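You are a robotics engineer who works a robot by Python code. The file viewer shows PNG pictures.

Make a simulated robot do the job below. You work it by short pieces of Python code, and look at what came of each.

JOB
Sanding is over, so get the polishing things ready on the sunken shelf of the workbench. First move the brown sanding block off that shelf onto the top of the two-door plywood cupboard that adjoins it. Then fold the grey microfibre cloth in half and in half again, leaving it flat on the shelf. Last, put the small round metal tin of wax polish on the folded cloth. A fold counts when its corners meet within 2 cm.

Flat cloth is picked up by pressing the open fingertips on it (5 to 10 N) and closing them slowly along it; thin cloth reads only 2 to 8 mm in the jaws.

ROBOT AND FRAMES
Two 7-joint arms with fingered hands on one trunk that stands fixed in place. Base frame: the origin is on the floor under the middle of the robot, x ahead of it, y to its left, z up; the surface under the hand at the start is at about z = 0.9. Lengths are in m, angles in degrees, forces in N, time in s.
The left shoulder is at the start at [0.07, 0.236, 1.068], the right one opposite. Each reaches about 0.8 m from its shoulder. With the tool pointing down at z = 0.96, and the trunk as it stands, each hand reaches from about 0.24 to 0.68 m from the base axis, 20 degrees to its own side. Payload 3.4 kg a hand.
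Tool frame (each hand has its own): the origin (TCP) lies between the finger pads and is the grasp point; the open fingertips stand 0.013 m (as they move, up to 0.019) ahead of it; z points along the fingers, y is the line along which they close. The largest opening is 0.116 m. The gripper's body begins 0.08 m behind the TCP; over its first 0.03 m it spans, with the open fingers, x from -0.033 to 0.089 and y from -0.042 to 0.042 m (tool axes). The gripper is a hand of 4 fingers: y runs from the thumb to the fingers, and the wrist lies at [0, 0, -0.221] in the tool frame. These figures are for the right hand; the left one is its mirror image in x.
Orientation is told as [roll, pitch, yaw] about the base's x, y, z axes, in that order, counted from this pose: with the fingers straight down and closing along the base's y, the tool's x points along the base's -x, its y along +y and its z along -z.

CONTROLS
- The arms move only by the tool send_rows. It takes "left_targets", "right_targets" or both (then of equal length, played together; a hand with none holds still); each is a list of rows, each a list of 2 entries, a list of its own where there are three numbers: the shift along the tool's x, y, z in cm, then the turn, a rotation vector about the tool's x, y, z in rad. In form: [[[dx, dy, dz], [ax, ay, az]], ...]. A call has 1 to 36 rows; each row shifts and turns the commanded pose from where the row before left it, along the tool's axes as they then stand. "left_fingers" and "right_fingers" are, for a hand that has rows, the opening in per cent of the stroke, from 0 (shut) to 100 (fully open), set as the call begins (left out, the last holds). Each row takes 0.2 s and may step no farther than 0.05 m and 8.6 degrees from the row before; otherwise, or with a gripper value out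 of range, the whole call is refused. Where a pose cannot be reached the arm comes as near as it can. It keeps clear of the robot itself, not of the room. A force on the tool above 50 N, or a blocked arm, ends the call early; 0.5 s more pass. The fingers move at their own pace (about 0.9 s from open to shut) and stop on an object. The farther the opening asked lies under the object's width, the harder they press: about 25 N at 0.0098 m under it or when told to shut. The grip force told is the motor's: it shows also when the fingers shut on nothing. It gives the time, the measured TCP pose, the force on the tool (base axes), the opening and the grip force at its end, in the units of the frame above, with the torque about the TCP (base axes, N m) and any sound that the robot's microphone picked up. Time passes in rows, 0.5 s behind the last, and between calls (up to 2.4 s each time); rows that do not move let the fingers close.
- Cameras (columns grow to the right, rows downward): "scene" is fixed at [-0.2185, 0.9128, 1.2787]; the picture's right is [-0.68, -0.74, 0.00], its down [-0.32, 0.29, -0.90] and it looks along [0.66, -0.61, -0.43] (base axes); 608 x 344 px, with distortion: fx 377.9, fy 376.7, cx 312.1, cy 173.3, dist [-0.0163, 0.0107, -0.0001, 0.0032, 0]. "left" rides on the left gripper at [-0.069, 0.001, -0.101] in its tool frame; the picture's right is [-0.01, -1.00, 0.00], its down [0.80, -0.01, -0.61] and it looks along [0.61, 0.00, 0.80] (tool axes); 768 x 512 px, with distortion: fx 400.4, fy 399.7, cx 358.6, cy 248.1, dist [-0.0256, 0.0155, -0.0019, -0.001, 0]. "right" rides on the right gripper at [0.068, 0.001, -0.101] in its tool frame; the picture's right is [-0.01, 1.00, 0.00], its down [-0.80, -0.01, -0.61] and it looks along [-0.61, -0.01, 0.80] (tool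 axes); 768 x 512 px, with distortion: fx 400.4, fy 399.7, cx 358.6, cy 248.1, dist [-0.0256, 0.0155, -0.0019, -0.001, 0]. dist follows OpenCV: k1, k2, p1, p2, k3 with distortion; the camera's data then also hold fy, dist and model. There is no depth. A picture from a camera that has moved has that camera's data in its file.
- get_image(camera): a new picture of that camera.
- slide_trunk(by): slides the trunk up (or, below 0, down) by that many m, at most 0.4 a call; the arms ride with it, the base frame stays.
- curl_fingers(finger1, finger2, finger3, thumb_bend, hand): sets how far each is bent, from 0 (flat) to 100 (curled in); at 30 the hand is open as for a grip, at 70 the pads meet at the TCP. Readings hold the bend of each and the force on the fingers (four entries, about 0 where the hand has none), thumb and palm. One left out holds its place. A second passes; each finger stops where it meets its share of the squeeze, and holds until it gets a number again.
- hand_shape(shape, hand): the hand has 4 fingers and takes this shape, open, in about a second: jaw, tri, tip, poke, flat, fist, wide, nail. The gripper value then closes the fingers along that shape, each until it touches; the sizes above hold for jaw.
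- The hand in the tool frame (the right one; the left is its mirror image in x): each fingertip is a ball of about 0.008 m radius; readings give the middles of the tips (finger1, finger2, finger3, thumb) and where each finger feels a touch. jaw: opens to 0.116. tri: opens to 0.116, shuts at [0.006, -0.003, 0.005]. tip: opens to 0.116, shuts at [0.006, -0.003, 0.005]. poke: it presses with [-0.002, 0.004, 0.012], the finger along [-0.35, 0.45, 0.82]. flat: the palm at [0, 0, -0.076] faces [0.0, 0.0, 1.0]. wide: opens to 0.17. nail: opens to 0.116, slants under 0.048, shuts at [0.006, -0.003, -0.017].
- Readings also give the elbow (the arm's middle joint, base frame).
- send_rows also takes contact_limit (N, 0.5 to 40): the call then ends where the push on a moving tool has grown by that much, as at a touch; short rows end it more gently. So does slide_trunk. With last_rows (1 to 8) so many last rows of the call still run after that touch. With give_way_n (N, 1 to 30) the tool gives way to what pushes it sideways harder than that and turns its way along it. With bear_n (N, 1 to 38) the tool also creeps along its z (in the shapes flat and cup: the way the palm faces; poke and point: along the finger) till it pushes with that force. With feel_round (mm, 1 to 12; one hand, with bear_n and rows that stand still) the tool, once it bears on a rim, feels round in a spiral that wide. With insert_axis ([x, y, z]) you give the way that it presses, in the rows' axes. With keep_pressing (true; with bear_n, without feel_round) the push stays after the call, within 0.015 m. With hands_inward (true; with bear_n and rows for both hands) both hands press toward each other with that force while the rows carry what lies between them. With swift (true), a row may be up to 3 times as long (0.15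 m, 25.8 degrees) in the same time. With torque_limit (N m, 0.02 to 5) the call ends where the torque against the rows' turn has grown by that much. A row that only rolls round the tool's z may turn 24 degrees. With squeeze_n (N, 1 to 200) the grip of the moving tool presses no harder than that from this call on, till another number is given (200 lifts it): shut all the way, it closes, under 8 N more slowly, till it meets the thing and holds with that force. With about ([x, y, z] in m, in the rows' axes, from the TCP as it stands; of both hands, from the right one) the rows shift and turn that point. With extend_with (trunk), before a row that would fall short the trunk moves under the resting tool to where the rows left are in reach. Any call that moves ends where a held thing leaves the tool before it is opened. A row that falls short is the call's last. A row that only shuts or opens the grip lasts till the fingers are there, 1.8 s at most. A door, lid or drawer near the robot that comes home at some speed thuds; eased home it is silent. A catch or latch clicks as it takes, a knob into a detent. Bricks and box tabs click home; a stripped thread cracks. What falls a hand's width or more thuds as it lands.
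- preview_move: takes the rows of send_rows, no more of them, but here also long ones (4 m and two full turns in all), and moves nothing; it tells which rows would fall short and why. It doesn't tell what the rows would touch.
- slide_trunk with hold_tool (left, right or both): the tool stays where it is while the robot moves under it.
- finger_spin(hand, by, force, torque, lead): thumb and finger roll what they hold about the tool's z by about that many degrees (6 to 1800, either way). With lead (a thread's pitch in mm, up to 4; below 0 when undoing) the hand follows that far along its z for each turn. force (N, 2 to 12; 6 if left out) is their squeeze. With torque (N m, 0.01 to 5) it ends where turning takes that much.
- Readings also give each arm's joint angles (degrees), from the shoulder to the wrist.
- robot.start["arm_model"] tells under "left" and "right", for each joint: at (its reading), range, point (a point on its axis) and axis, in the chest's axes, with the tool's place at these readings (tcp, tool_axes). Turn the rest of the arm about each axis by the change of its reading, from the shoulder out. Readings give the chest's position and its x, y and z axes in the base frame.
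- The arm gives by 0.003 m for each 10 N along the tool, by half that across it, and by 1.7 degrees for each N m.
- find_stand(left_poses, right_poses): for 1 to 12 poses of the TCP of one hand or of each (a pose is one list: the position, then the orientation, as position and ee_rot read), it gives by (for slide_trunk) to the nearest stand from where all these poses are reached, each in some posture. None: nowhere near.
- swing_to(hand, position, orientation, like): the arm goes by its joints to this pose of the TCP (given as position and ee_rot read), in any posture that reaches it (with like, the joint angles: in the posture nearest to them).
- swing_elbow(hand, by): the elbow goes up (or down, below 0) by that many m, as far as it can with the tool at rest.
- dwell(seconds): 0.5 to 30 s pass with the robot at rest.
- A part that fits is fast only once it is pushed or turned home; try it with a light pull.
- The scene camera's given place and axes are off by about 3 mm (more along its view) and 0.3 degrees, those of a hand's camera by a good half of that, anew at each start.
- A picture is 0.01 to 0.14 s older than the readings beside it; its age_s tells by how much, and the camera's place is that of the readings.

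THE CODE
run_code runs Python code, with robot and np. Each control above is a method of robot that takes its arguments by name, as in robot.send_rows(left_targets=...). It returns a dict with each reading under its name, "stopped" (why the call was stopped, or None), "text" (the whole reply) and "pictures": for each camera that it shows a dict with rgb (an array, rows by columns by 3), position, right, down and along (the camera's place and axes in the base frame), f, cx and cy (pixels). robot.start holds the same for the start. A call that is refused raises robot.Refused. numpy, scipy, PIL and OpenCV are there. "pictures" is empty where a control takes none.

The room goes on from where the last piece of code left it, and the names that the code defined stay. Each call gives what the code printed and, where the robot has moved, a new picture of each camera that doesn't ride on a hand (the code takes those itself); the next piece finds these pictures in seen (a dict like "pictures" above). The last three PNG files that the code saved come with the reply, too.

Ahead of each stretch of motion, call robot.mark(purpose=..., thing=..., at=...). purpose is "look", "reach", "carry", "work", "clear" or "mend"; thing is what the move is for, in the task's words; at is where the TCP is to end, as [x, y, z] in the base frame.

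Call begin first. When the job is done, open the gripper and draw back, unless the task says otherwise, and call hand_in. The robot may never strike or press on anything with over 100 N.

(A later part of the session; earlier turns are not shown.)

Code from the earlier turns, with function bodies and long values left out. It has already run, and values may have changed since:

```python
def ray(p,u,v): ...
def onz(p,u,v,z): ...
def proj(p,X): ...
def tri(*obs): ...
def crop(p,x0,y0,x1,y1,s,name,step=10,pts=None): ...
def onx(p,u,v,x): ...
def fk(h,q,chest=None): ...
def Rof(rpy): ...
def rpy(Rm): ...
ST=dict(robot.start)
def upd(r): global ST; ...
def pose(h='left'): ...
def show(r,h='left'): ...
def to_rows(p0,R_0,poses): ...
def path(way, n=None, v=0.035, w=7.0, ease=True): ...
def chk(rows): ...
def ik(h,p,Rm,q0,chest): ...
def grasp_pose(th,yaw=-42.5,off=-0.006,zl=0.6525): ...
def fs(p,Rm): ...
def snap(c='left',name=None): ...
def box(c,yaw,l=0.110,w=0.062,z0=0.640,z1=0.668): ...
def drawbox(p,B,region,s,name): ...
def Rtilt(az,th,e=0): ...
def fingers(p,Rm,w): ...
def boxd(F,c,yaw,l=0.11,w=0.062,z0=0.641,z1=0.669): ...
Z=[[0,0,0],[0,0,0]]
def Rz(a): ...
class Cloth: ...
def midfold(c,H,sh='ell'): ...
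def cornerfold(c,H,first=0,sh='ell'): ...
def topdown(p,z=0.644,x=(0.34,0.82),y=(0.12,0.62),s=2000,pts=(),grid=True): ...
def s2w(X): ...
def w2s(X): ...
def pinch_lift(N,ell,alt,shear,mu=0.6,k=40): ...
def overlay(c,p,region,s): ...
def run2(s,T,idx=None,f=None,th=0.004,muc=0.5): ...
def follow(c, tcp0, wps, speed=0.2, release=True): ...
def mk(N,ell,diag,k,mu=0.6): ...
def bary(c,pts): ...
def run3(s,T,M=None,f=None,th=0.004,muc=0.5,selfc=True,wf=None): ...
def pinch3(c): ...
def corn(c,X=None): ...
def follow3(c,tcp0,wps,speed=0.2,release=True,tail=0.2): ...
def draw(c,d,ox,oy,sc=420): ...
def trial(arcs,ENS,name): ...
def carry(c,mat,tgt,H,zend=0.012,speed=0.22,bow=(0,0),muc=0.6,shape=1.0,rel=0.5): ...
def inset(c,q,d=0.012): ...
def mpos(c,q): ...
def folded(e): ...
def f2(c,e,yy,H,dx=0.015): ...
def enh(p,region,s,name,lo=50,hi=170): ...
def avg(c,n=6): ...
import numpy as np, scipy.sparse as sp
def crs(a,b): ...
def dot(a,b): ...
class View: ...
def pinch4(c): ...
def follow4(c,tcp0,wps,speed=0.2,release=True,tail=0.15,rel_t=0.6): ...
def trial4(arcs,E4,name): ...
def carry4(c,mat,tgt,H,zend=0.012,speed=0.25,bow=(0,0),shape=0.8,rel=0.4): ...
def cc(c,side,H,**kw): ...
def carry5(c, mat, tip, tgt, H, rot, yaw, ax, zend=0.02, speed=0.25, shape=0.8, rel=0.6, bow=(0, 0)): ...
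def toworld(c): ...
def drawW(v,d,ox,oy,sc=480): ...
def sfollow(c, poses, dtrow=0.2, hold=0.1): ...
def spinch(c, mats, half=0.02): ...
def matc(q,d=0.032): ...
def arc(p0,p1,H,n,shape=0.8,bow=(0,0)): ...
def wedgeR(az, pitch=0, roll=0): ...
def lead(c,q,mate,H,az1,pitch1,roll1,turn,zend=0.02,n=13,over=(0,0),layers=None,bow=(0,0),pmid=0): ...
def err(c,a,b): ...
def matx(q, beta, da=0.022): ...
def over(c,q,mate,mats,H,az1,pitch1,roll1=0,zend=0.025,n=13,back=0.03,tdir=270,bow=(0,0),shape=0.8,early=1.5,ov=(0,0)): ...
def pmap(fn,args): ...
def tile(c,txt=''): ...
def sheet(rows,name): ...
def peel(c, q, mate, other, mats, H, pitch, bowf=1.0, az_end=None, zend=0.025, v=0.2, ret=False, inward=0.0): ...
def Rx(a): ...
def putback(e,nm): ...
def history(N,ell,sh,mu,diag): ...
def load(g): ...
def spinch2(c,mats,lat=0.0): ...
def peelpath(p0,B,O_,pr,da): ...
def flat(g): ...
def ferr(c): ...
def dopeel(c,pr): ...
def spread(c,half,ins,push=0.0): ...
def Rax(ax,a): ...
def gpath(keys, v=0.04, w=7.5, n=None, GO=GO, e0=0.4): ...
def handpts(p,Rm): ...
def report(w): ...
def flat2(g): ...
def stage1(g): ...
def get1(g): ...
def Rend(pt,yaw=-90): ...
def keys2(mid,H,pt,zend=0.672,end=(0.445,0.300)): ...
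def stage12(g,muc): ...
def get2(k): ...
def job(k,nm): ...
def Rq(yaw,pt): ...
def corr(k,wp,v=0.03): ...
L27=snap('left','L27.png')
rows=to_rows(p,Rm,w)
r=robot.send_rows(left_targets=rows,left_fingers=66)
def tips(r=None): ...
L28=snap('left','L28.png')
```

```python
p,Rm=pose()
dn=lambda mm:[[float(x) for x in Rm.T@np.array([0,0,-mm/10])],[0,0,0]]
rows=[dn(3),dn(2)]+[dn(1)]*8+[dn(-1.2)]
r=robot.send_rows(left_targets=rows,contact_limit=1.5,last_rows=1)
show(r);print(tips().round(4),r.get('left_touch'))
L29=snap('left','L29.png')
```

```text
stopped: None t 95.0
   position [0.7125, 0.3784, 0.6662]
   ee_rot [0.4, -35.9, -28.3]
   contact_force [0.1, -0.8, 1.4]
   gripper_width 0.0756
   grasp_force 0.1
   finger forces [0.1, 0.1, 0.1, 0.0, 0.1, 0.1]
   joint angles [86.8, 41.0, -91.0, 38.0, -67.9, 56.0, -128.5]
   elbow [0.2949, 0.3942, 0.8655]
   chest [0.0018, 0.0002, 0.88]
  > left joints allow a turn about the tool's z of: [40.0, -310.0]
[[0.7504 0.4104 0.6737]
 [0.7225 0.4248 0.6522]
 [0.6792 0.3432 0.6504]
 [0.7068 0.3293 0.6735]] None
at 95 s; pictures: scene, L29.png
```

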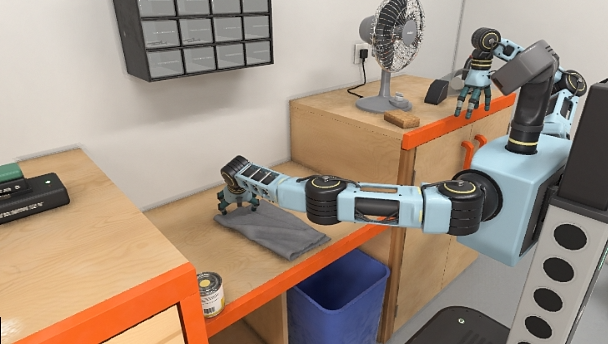

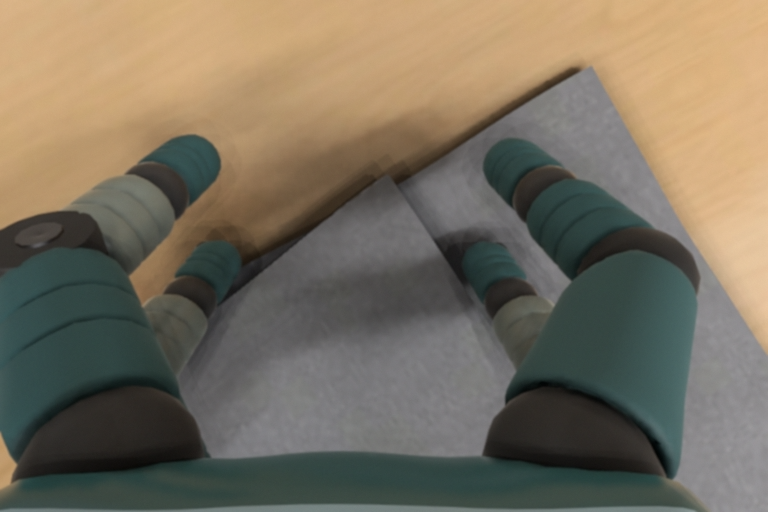

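```python
r=robot.dwell(seconds=0.5)
print({k:v for k,v in r.items() if k.startswith('left_')})
enh(L29,(190,140,560,340),3,'L29e.png',lo=30,hi=170)
print(tri((L27,361.7,93.5),(L29,388.5,173.5)),tri((L27,512.5,36.5),(L29,590.5,66)))
```

```text
{'left_position': [0.7107, 0.3769, 0.6668], 'left_ee_rot': [0.5, -35.9, -28.3], 'left_contact_force': [-0.2, 0.2, -0.4], 'left_mean force': [-0.04, 0.25, 0.64], 'left_moment': [0.0, 0.03, -0.01], 'left_gripper_width': 0.0754, 'left_grasp_force': 0.1, 'left_shape': 'jaw', 'left_bend': [44.0, 44.0, 43.0, 44.0], 'left_finger forces': [0.0, 0.0, 0.0, 0.1, 0.0, 0.0], 'left_fingertips': [[-0.0191, 0.0461, 0.0049], [0.0189, 0.0456, 0.0039], [0.0192, -0.0459, 0.0041], [-0.0191, -0.046, 0.0045]], 'left_joint angles': [86.9, 41.6, -91.2, 39.1, -68.1, 55.7, -127.9], 'left_elbow': [0.2917, 0.3953, 0.8676]}
(array([0.7249, 0.3608, 0.6468]), [0.0002, 0.0002]) (array([0.7257, 0.2758, 0.6399]), [0.0006, 0.0006])
at 96 s; pictures: scene, L29e.png
```

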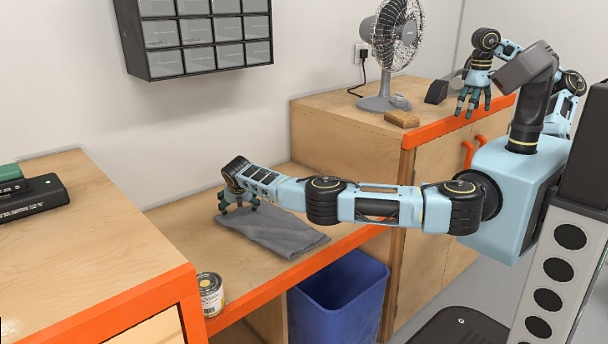

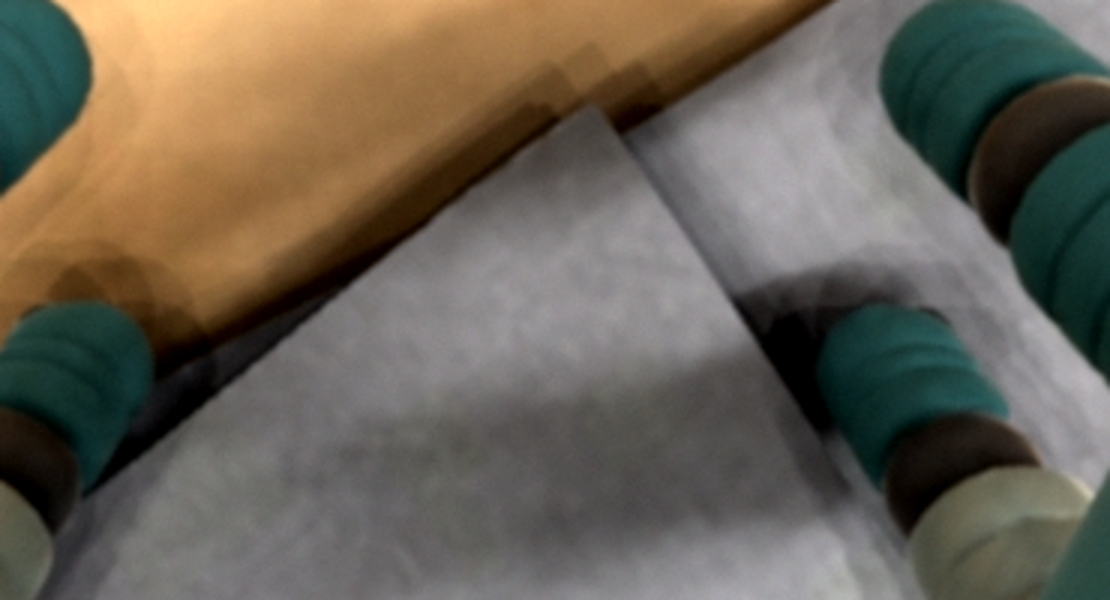

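```python
r=robot.send_rows(left_targets=[Z]*6,left_fingers=0,squeeze_n=7)
show(r);print(tips().round(4),r.get('left_touch'),r.get('left_mean force'),r['left_fingertips'])
L30=snap('left','L30.png')
S30=snap('scene','S30.png');crop(S30,200,170,380,270,5,'S30c.png')
```

```text
stopped: None t 99.3
   position [0.7112, 0.3764, 0.6673]
   ee_rot [0.4, -35.9, -28.3]
   contact_force [-1.1, -0.2, 1.7]
   gripper_width 0.0
   grasp_force 7.5
   finger forces [0.1, 0.0, 0.0, 0.0, 0.1, 0.1]
   joint angles [86.9, 41.3, -91.1, 38.6, -68.0, 55.9, -128.0]
   elbow [0.2936, 0.396, 0.8662]
   chest [0.0017, 0.0002, 0.88]
  > left joints allow a turn about the tool's z of: [40.0, -310.0]
[[0.731  0.3719 0.6725]
 [0.7044 0.3903 0.6515]
 [0.6949 0.3715 0.6508]
 [0.7252 0.3634 0.6745]] None [-0.26, -0.22, 0.83] [[-0.0189, 0.0054, 0.0073], [0.0195, 0.009, 0.0055], [0.0194, -0.0121, 0.0062], [-0.0192, -0.0048, 0.005]]
at 99 s; pictures: scene, L30.png, S30.png, S30c.png
```

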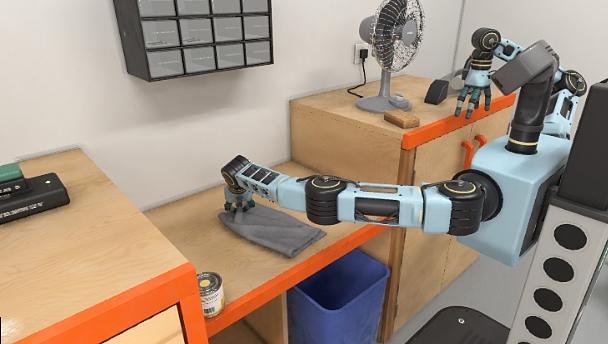

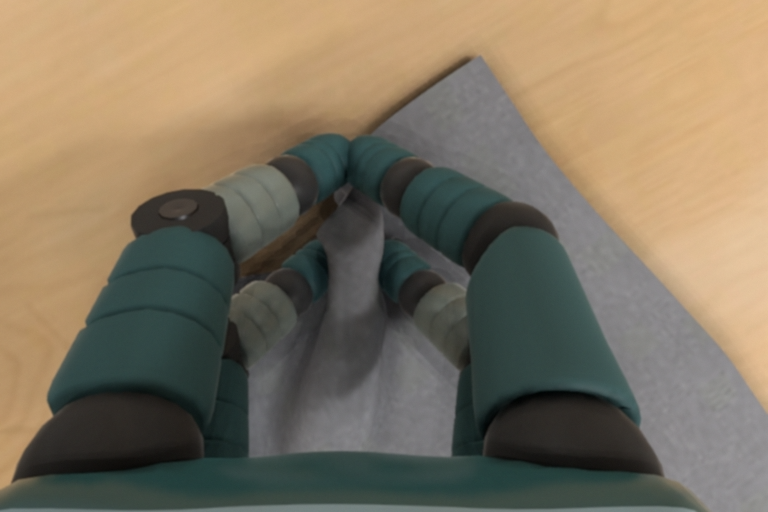

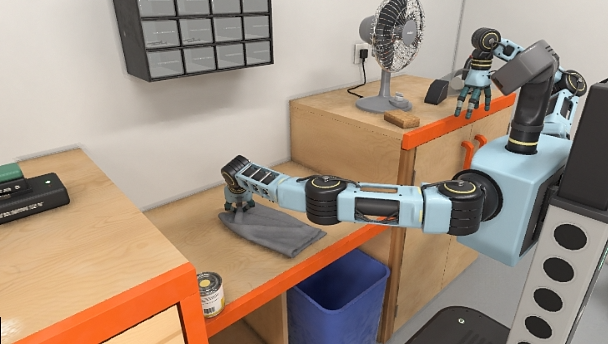

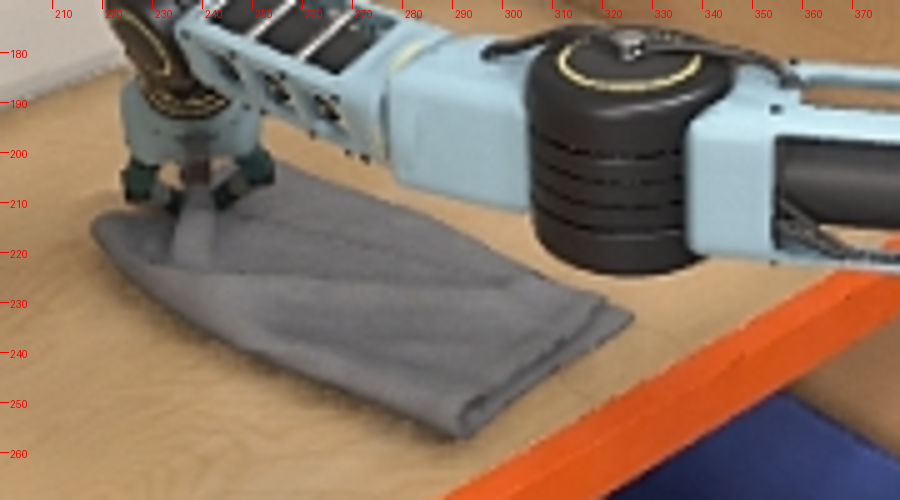

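```python
enh(L30,(220,120,520,460),3,'L30e.png',lo=30,hi=170)
topdown(L30,0.646,(0.56,0.78),(0.24,0.48),3600,pts=[t for t in tips()]).save('td1.png')
topdown(S30,0.648,(0.36,0.80),(0.22,0.52),2200).save('td2.png')
```

```text
at 99 s; pictures: L30e.png, td1.png, td2.png
```

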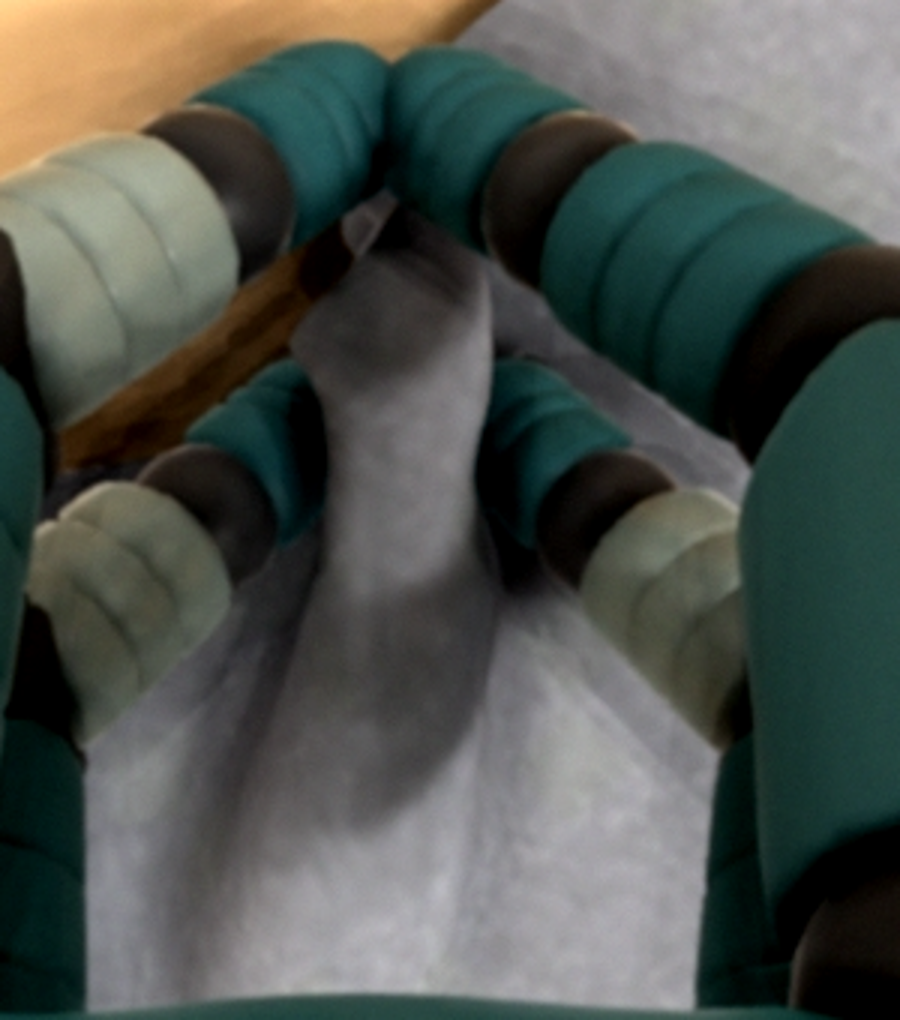

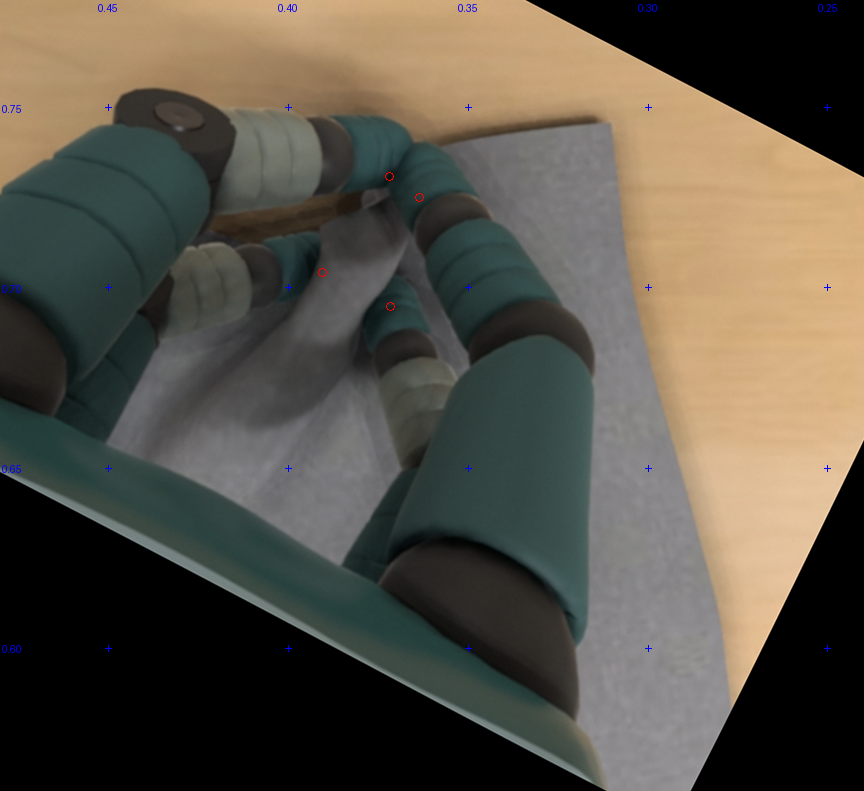

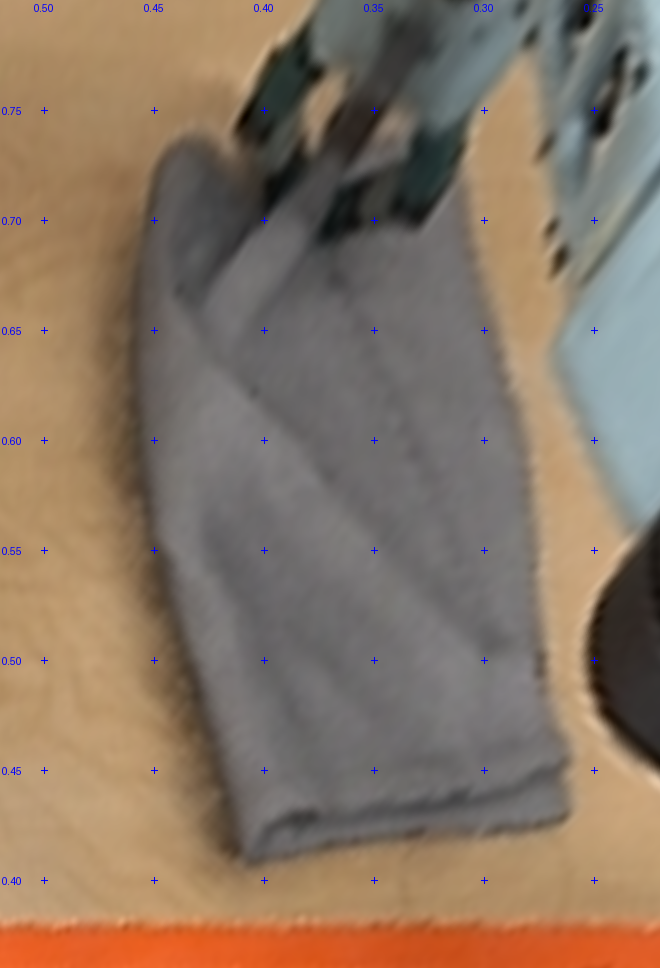

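```python
robot.mark(purpose='mend',thing='grey microfibre cloth (spread the two gathered layers flat again)',at=[0.719,0.377,0.667])
p,Rm=pose()
sh=lambda d:[[float(x) for x in Rm.T@np.array(d)*100],[0,0,0]]
r=robot.send_rows(left_targets=[sh([0.003,0,0]),sh([0.003,0,0]),sh([0.002,0,0]),Z,Z],left_fingers=66)
show(r);print(tips().round(4),r.get('left_touch'),r.get('left_mean force'),r['left_fingertips'])
L31=snap('left','L31.png')
S31=snap('scene','S31.png');crop(S31,200,170,380,270,5,'S31c.png')
topdown(L31,0.646,(0.58,0.78),(0.24,0.48),3600,pts=[t for t in tips()]).save('td1.png')
```

```text
stopped: None t 100.7
   position [0.7209, 0.3765, 0.6665]
   ee_rot [0.4, -35.9, -28.3]
   contact_force [0.3, -0.5, 0.9]
   gripper_width 0.0776
   grasp_force 0.0
   finger forces [0.0, 0.1, 0.0, 0.0, 0.0, 0.1]
   joint angles [86.6, 37.5, -90.2, 32.0, -67.1, 57.2, -131.1]
   elbow [0.3033, 0.3776, 0.8673]
   chest [0.0019, 0.0003, 0.88]
  > left joints allow a turn about the tool's z of: [40.0, -310.0]
[[0.7585 0.4092 0.6744]
 [0.7312 0.4253 0.6528]
 [0.6863 0.3393 0.652 ]
 [0.715  0.3274 0.6733]] None [0.26, 0.31, 0.17] [[-0.0189, 0.0466, 0.0043], [0.0194, 0.0478, 0.0032], [0.0189, -0.0492, 0.0039], [-0.0186, -0.0461, 0.0048]]
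at 101 s; pictures: scene, S31.png, S31c.png, td1.png
```

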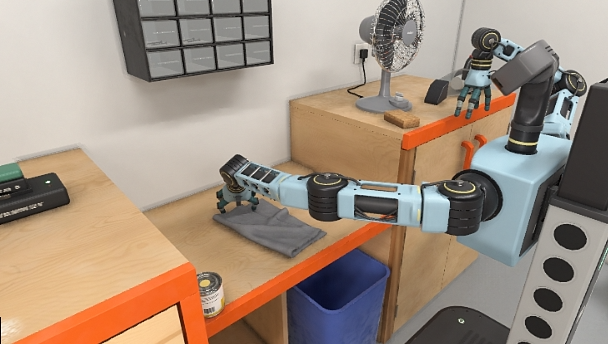

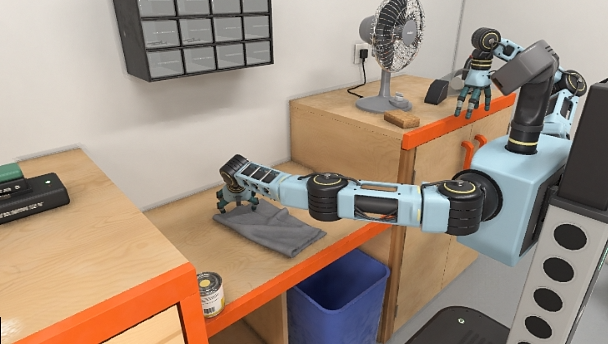

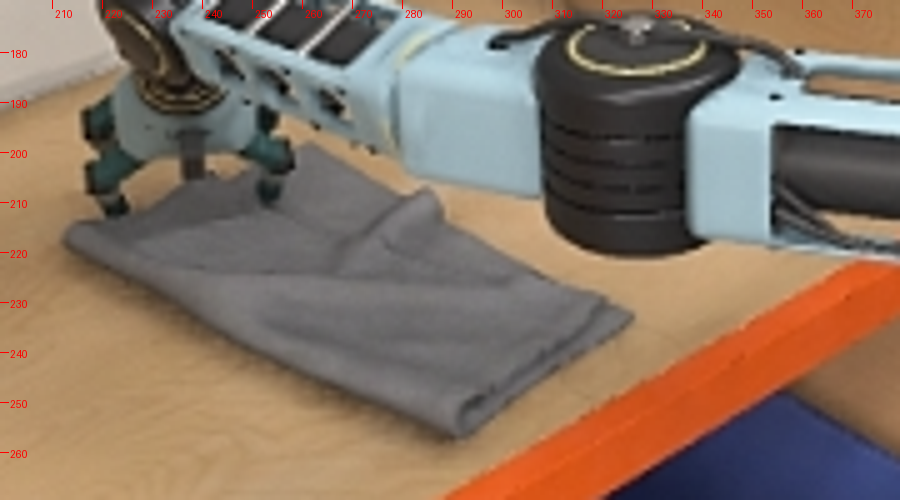

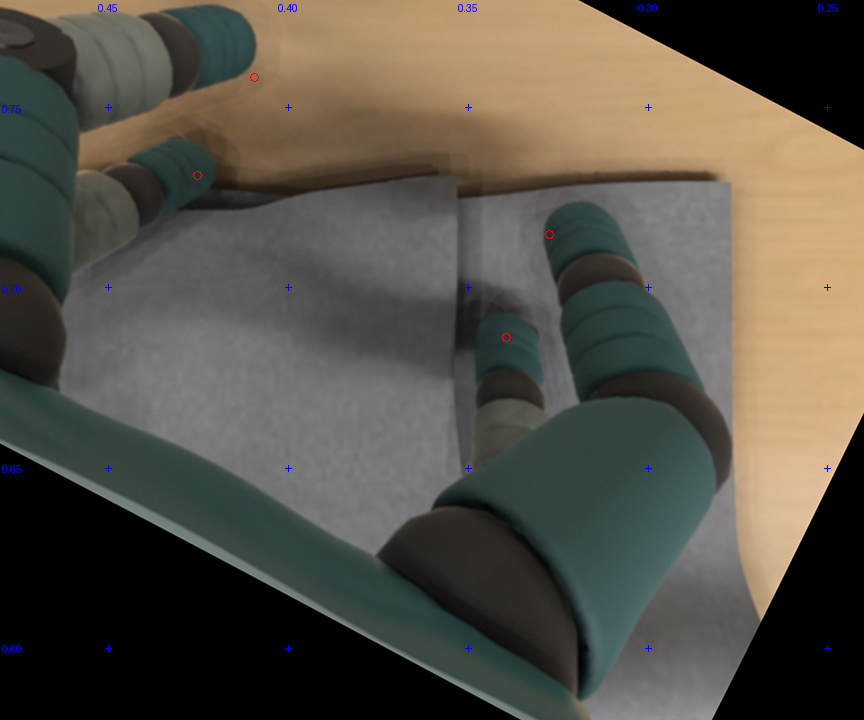

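```python
robot.mark(purpose='work',thing='grey microfibre cloth (pinch the top far corner alone)',at=[0.721,0.377,0.670])
p,Rm=pose()
r=robot.send_rows(left_targets=[sh([0,0,0.003]),Z,Z])
upd(r);print(tips().round(4),r.get('left_mean force'))
zz=tips()[2,2]
if r['left_mean force'][2]<0.25 and 0.6538<zz<0.6565:
    r=robot.send_rows(left_targets=[Z]*6,left_fingers=0,squeeze_n=7)
    show(r);print(tips().round(4),r.get('left_touch'),r.get('left_mean force'),r['left_fingertips'])
L32=snap('left','L32.png')
S32=snap('scene','S32.png');crop(S32,200,170,380,270,5,'S32c.png')
enh(L32,(220,30,640,460),2,'L32e.png',lo=30,hi=170)
topdown(L32,0.646,(0.58,0.78),(0.24,0.48),3600,pts=[t for t in tips()]).save('td1.png')
```

```text
[[0.7572 0.4106 0.6771]
 [0.7298 0.4257 0.6549]
 [0.6871 0.3436 0.6537]
 [0.7137 0.3288 0.6759]] [0.21, 0.29, 0.15]
at 102 s; pictures: scene, S32c.png, L32e.png, td1.png
```

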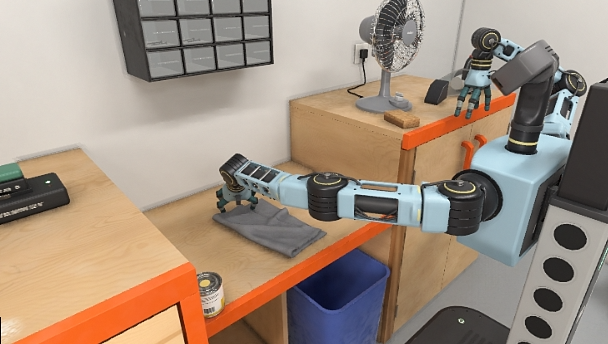

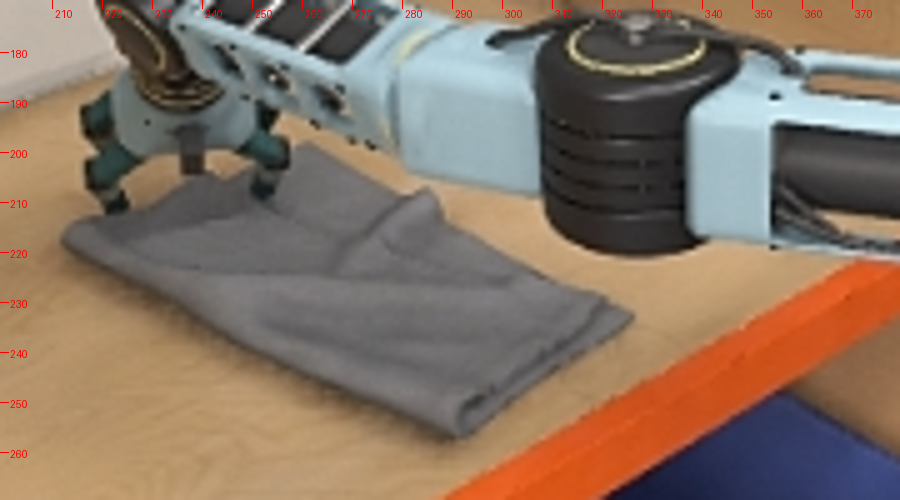

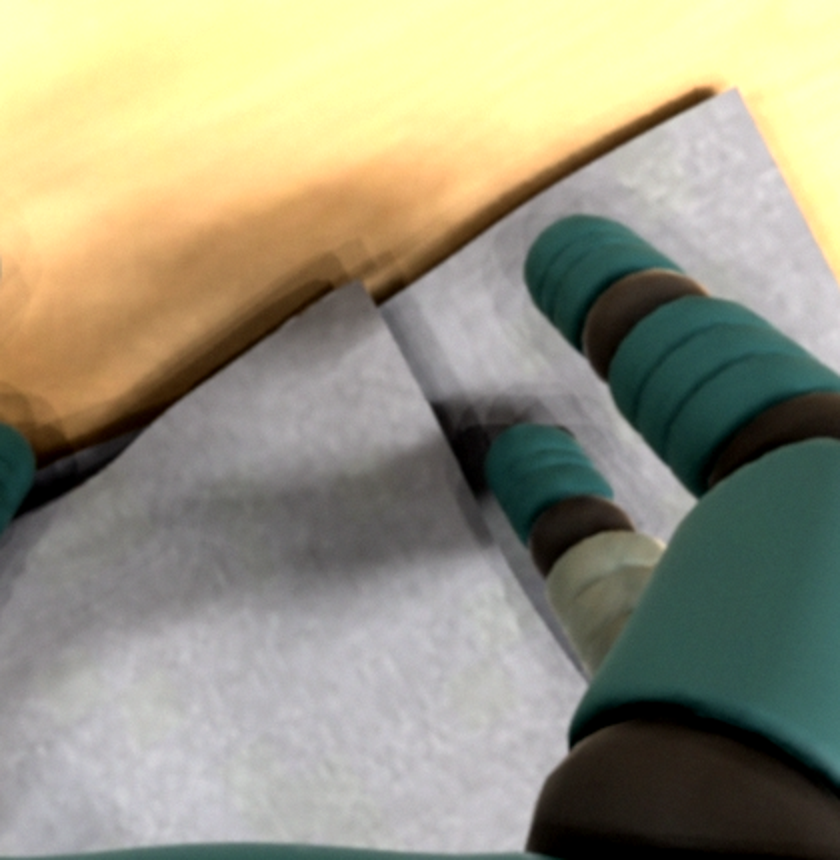

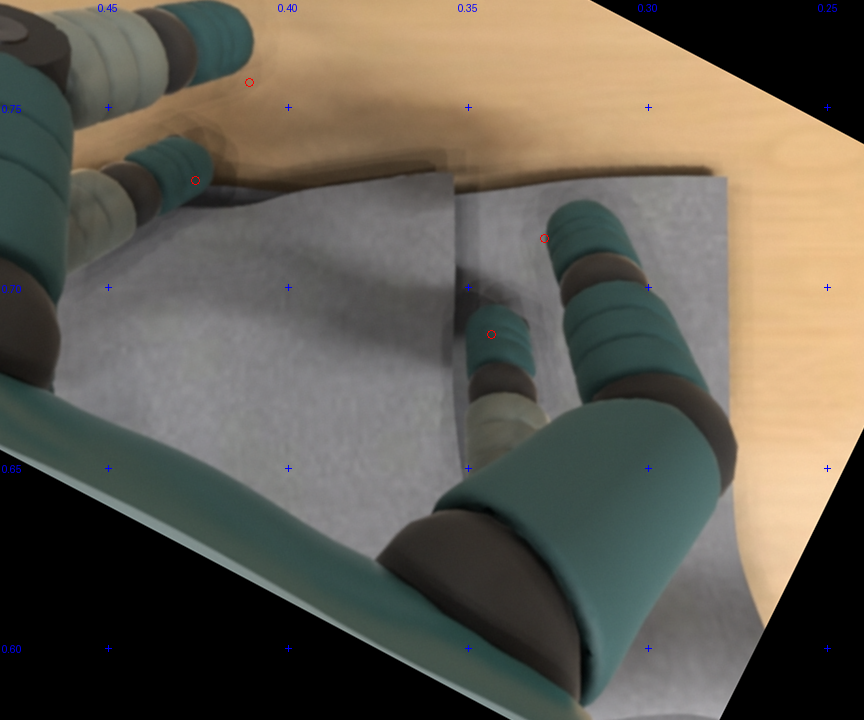

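```python
p,Rm=pose()
r=robot.send_rows(left_targets=[sh([0,0,0.001]),sh([0,0,0.0005])]+[Z]*4,left_fingers=0,squeeze_n=7)
show(r);print(tips().round(4),r.get('left_touch'),r.get('left_mean force'),r['left_fingertips'])
L33=snap('left','L33.png')
S33=snap('scene','S33.png');crop(S33,200,170,380,270,5,'S33c.png')
enh(L33,(220,30,640,460),2,'L33e.png',lo=30,hi=170)
topdown(L33,0.646,(0.58,0.78),(0.24,0.48),3600,pts=[t for t in tips()]).save('td1.png')
```

```text
stopped: None t 105.3
   position [0.7194, 0.3784, 0.6721]
   ee_rot [0.4, -35.9, -28.3]
   contact_force [0.2, 0.0, 0.0]
   gripper_width 0.0
   grasp_force 6.9
   finger forces [0.1, 0.0, 0.1, 0.0, 0.0, 0.0]
   joint angles [87.0, 37.8, -90.2, 32.3, -67.2, 57.6, -130.8]
   elbow [0.3011, 0.3808, 0.8694]
   chest [0.0018, 0.0002, 0.88]
  > left joints allow a turn about the tool's z of: [40.0, -310.0]
[[0.7403 0.3771 0.678 ]
 [0.7147 0.394  0.6558]
 [0.7035 0.3735 0.6564]
 [0.7357 0.3678 0.6777]] None [0.07, -0.13, 0.03] [[-0.0189, 0.0087, 0.0064], [0.0189, 0.0114, 0.0065], [0.0186, -0.0119, 0.0058], [-0.019, -0.0017, 0.0068]]
at 105 s; pictures: scene, S33c.png, L33e.png, td1.png
```

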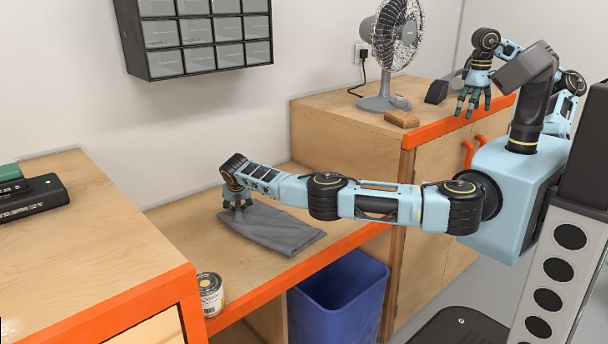

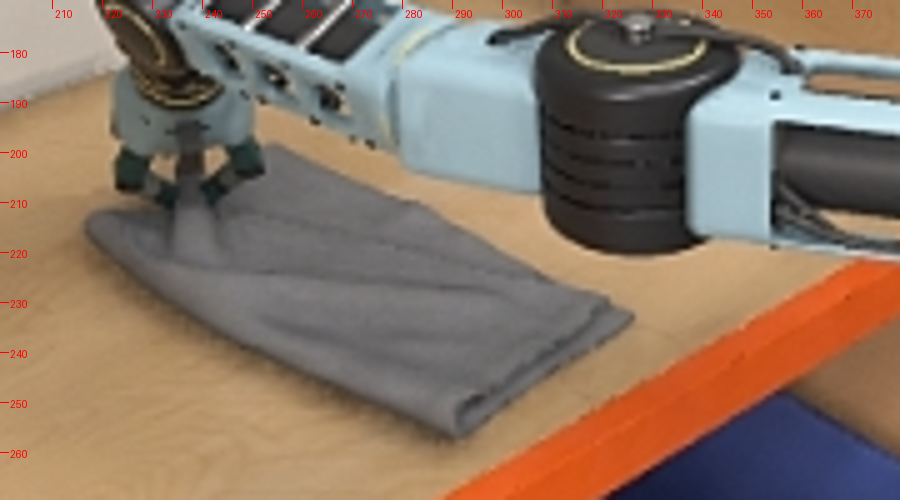

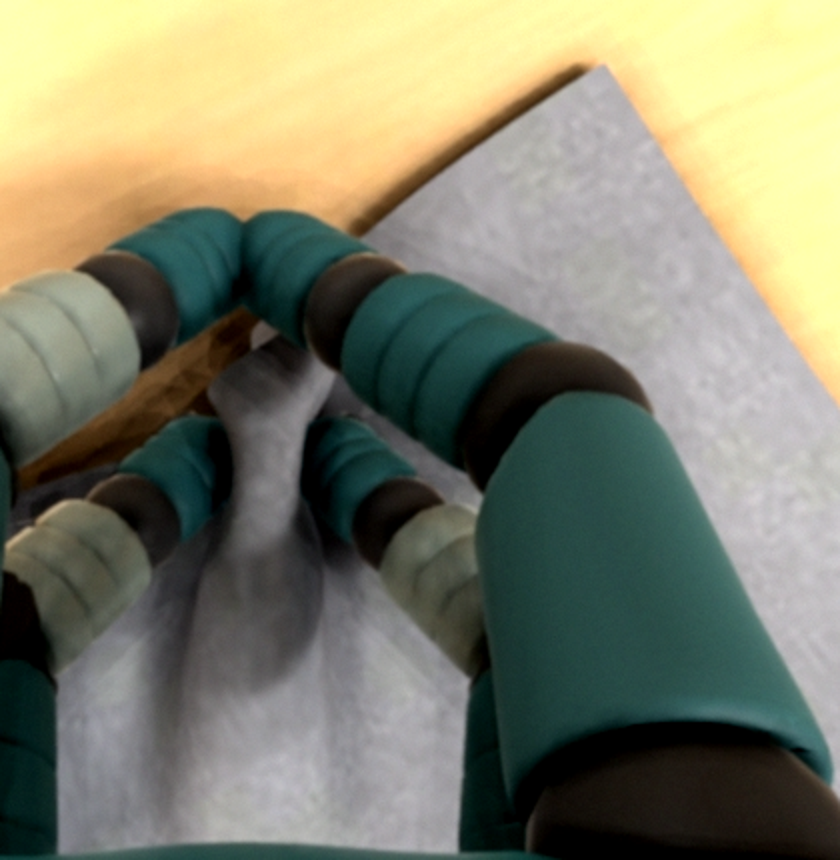

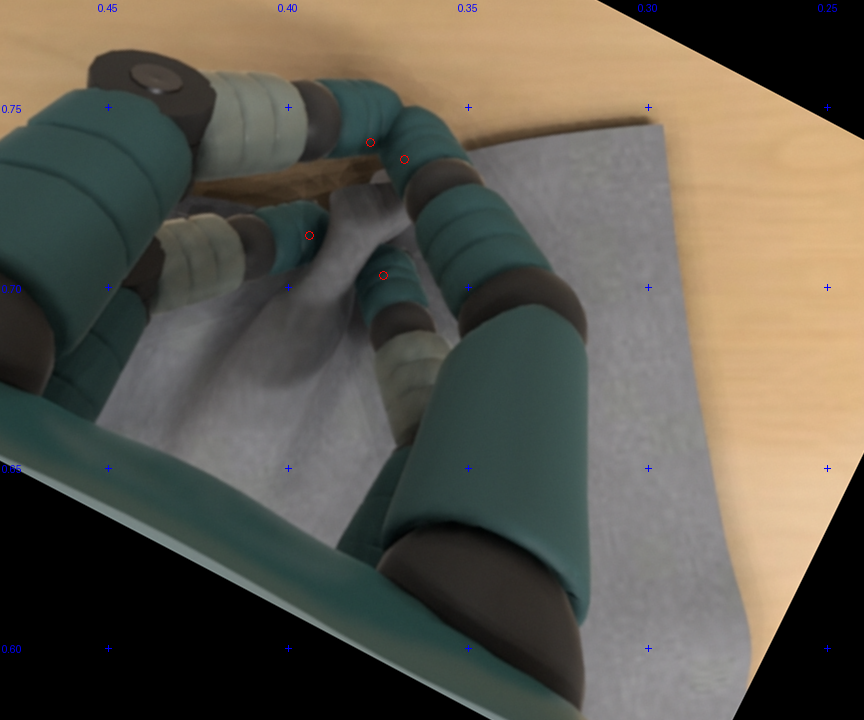

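```python
robot.mark(purpose='work',thing='grey microfibre cloth (lift the top far corner)',at=[0.719,0.372,0.692])
p,Rm=pose()
r=robot.send_rows(left_targets=[sh([0,-0.001,0.004]),sh([0,-0.001,0.006]),sh([0,-0.002,0.006]),sh([0,-0.002,0.004])])
show(r);print(tips().round(4),r['left_fingertips'])
L34=snap('left','L34.png')
S34=snap('scene','S34.png');crop(S34,200,170,380,270,5,'S34c.png')
enh(L34,(220,30,640,460),2,'L34e.png',lo=30,hi=170)
topdown(L34,0.646,(0.58,0.78),(0.24,0.48),3600,pts=[t for t in tips()]).save('td1.png')
```

```text
stopped: None t 106.5
   position [0.7204, 0.3715, 0.6914]
   ee_rot [0.5, -35.9, -28.3]
   contact_force [0.9, -0.5, 0.3]
   gripper_width 0.0
   grasp_force 7.0
   finger forces [0.0, 0.1, 0.1, 0.0, 0.0, 0.0]
   joint angles [89.4, 38.7, -90.8, 35.2, -68.5, 58.7, -127.8]
   elbow [0.3035, 0.388, 0.8777]
   chest [0.0018, 0.0002, 0.88]
  > left joints allow a turn about the tool's z of: [40.0, -310.0]
[[0.7413 0.3702 0.6974]
 [0.7157 0.3871 0.6751]
 [0.7046 0.3666 0.6757]
 [0.7367 0.3609 0.697 ]] [[-0.0189, 0.0087, 0.0064], [0.0189, 0.0114, 0.0065], [0.0186, -0.0119, 0.0058], [-0.019, -0.0017, 0.0068]]
at 107 s; pictures: scene, S34c.png, L34e.png, td1.png
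```

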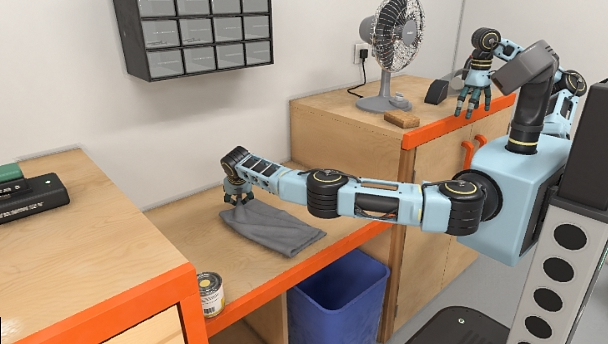

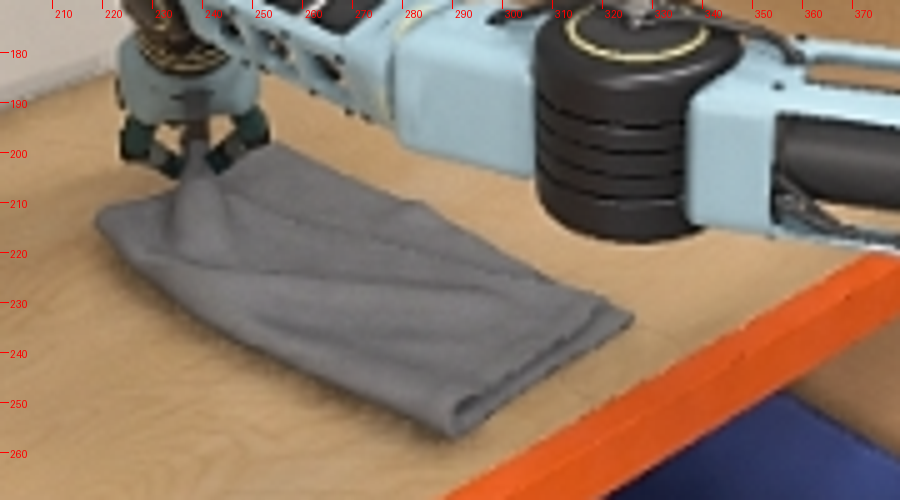

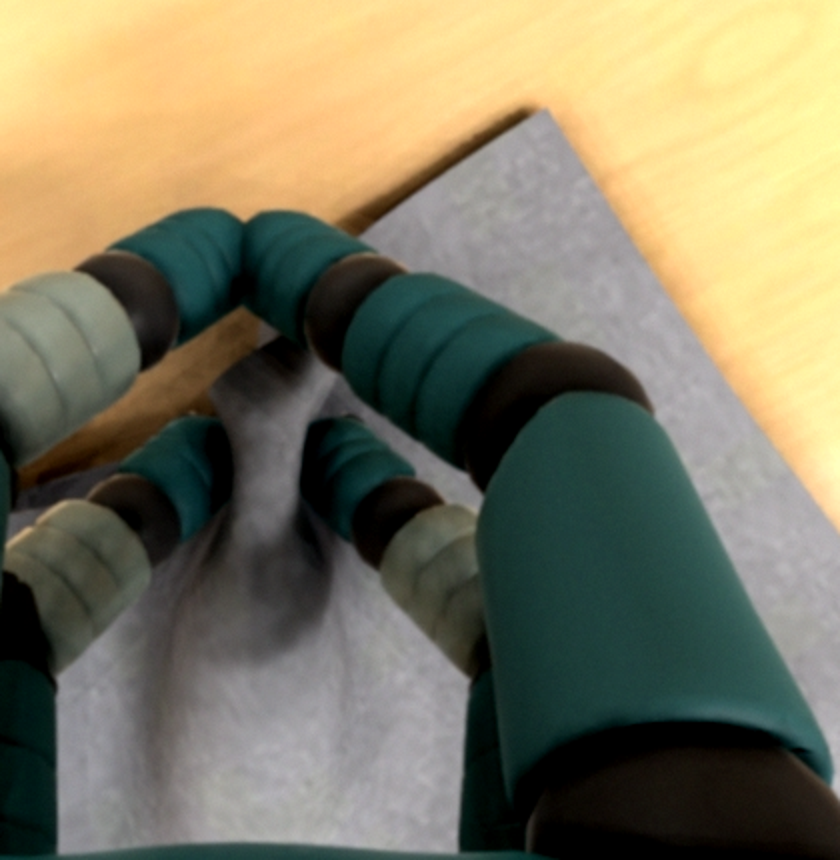

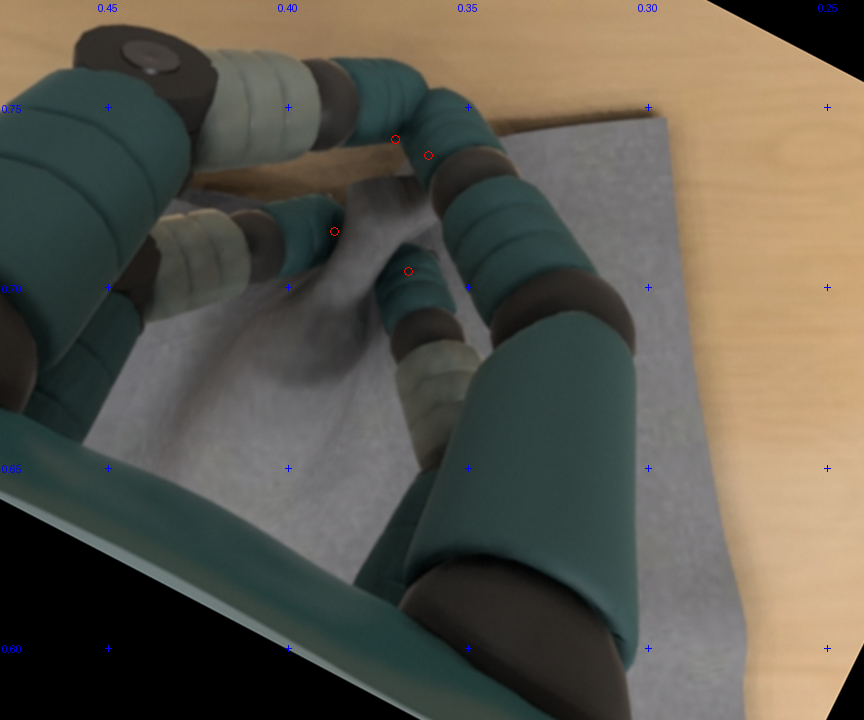

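```python
robot.mark(purpose='work',thing='grey microfibre cloth (first fold: top far corner onto its mate)',at=[0.729,0.342,0.694])
p,Rm=pose()
w=path([(p,Rm),(p+[0.008,-0.03,0.003],Rm)],n=5)
r=robot.send_rows(left_targets=to_rows(p,Rm,w))
show(r);print(tips().round(4),r['left_fingertips'])
L35=snap('left','L35.png')
S35=snap('scene','S35.png');crop(S35,200,170,380,270,5,'S35c.png')
enh(L35,(160,30,600,460),2,'L35e.png',lo=30,hi=170)
topdown(L35,0.646,(0.58,0.78),(0.24,0.48),3600,pts=[t for t in tips()]).save('td1.png')
```

```text
stopped: None t 108.1
   position [0.7283, 0.341, 0.6951]
   ee_rot [0.5, -35.9, -28.3]
   contact_force [-0.4, 0.2, 0.4]
   gripper_width 0.0
   grasp_force 7.0
   finger forces [0.1, 0.0, 0.0, 0.1, 0.1, 0.1]
   joint angles [90.0, 36.2, -91.6, 36.6, -70.1, 57.5, -123.5]
   elbow [0.308, 0.3745, 0.8771]
   chest [0.0019, 0.0002, 0.88]
  > left joints allow a turn about the tool's z of: [50.0, -300.0]
[[0.7492 0.3397 0.7011]
 [0.7236 0.3566 0.6788]
 [0.7125 0.3361 0.6794]
 [0.7446 0.3304 0.7007]] [[-0.0189, 0.0087, 0.0064], [0.0189, 0.0114, 0.0065], [0.0186, -0.0119, 0.0058], [-0.019, -0.0017, 0.0068]]
at 108 s; pictures: scene, S35c.png, L35e.png, td1.png
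```

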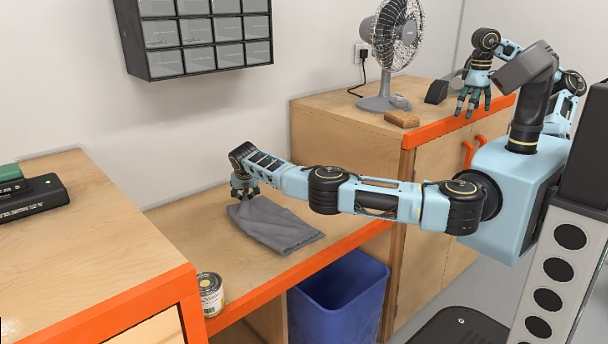

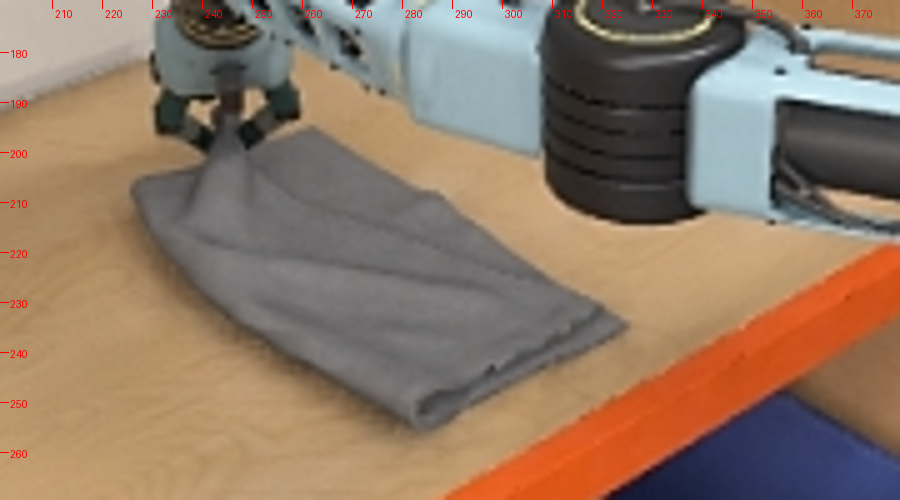

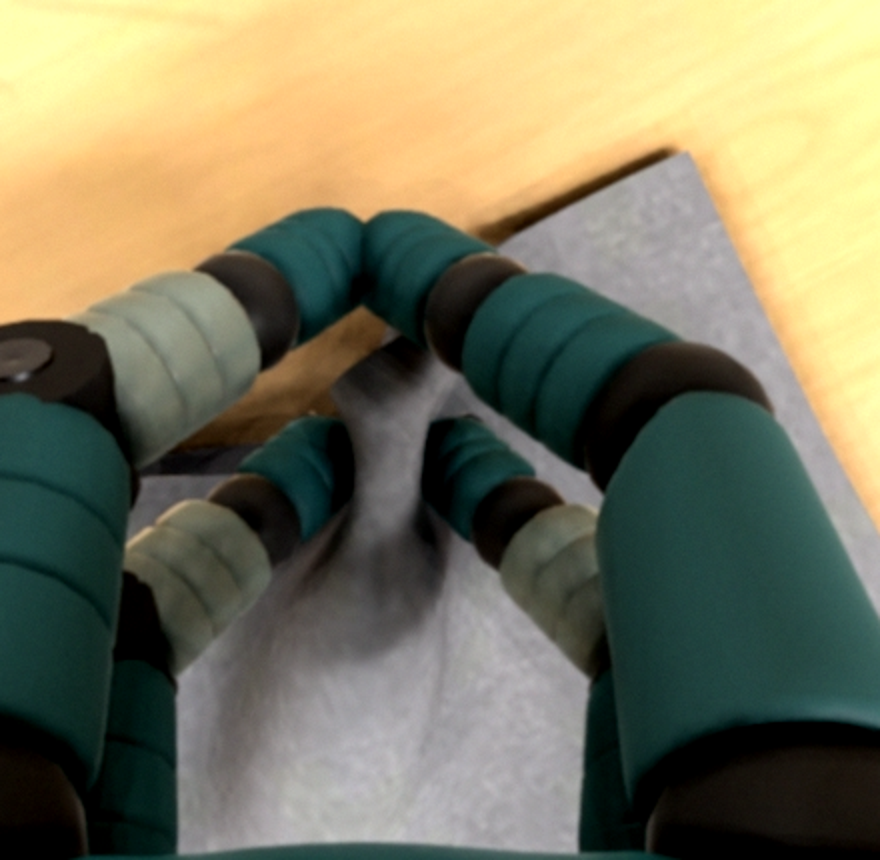

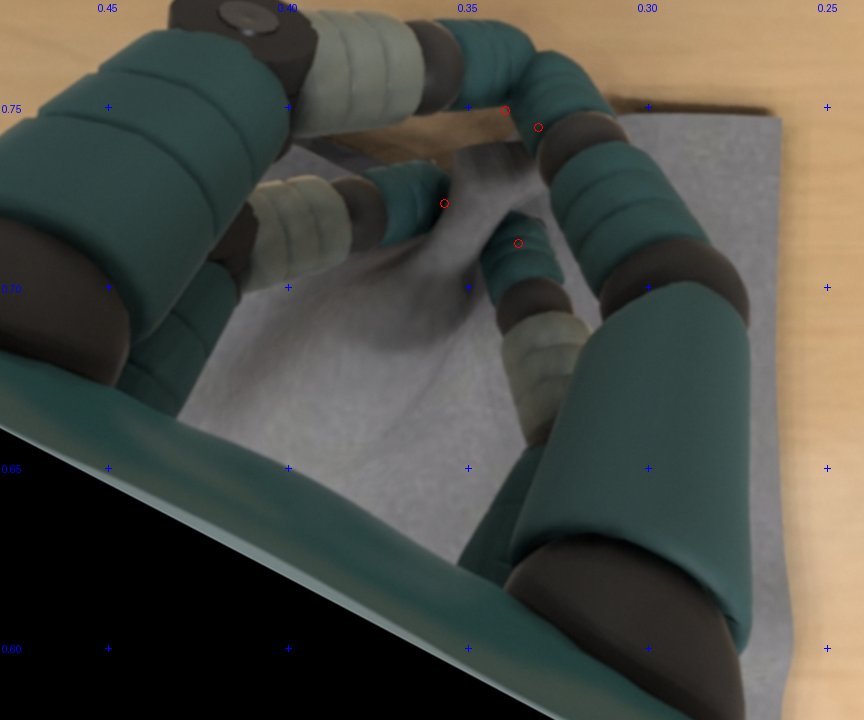

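```python
robot.mark(purpose='work',thing='grey microfibre cloth (peel the top far corner off the lower layer)',at=[0.712,0.345,0.735])
p,Rm=pose()
w=path([(p,Rm),(p+[-0.016,0.004,0.04],Rm)],n=6)
r=robot.send_rows(left_targets=to_rows(p,Rm,w))
show(r);print(tips().round(4),r['left_fingertips'])
L36=snap('left','L36.png')
S36=snap('scene','S36.png');crop(S36,200,170,380,270,5,'S36c.png')
enh(L36,(160,30,600,460),2,'L36e.png',lo=30,hi=170)
topdown(L36,0.646,(0.58,0.78),(0.22,0.46),3600,pts=[t for t in tips()]).save('td1.png')
```

```text
stopped: None t 109.8
   position [0.7109, 0.3461, 0.7346]
   ee_rot [0.4, -35.9, -28.3]
   contact_force [0.1, 0.1, -0.7]
   gripper_width 0.0
   grasp_force 7.1
   finger forces [0.0, 0.0, 0.0, 0.0, 0.0, 0.1]
   joint angles [94.9, 42.8, -92.4, 47.3, -72.6, 60.2, -117.5]
   elbow [0.2902, 0.4017, 0.8964]
   chest [0.0019, 0.0002, 0.88]
  > left joints allow a turn about the tool's z of: [50.0, -300.0]
[[0.7318 0.3448 0.7405]
 [0.7062 0.3617 0.7183]
 [0.695  0.3412 0.7189]
 [0.7272 0.3355 0.7402]] [[-0.0189, 0.0087, 0.0064], [0.0189, 0.0114, 0.0065], [0.0186, -0.0119, 0.0058], [-0.019, -0.0017, 0.0068]]
at 110 s; pictures: scene, S36c.png, L36e.png, td1.png
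```

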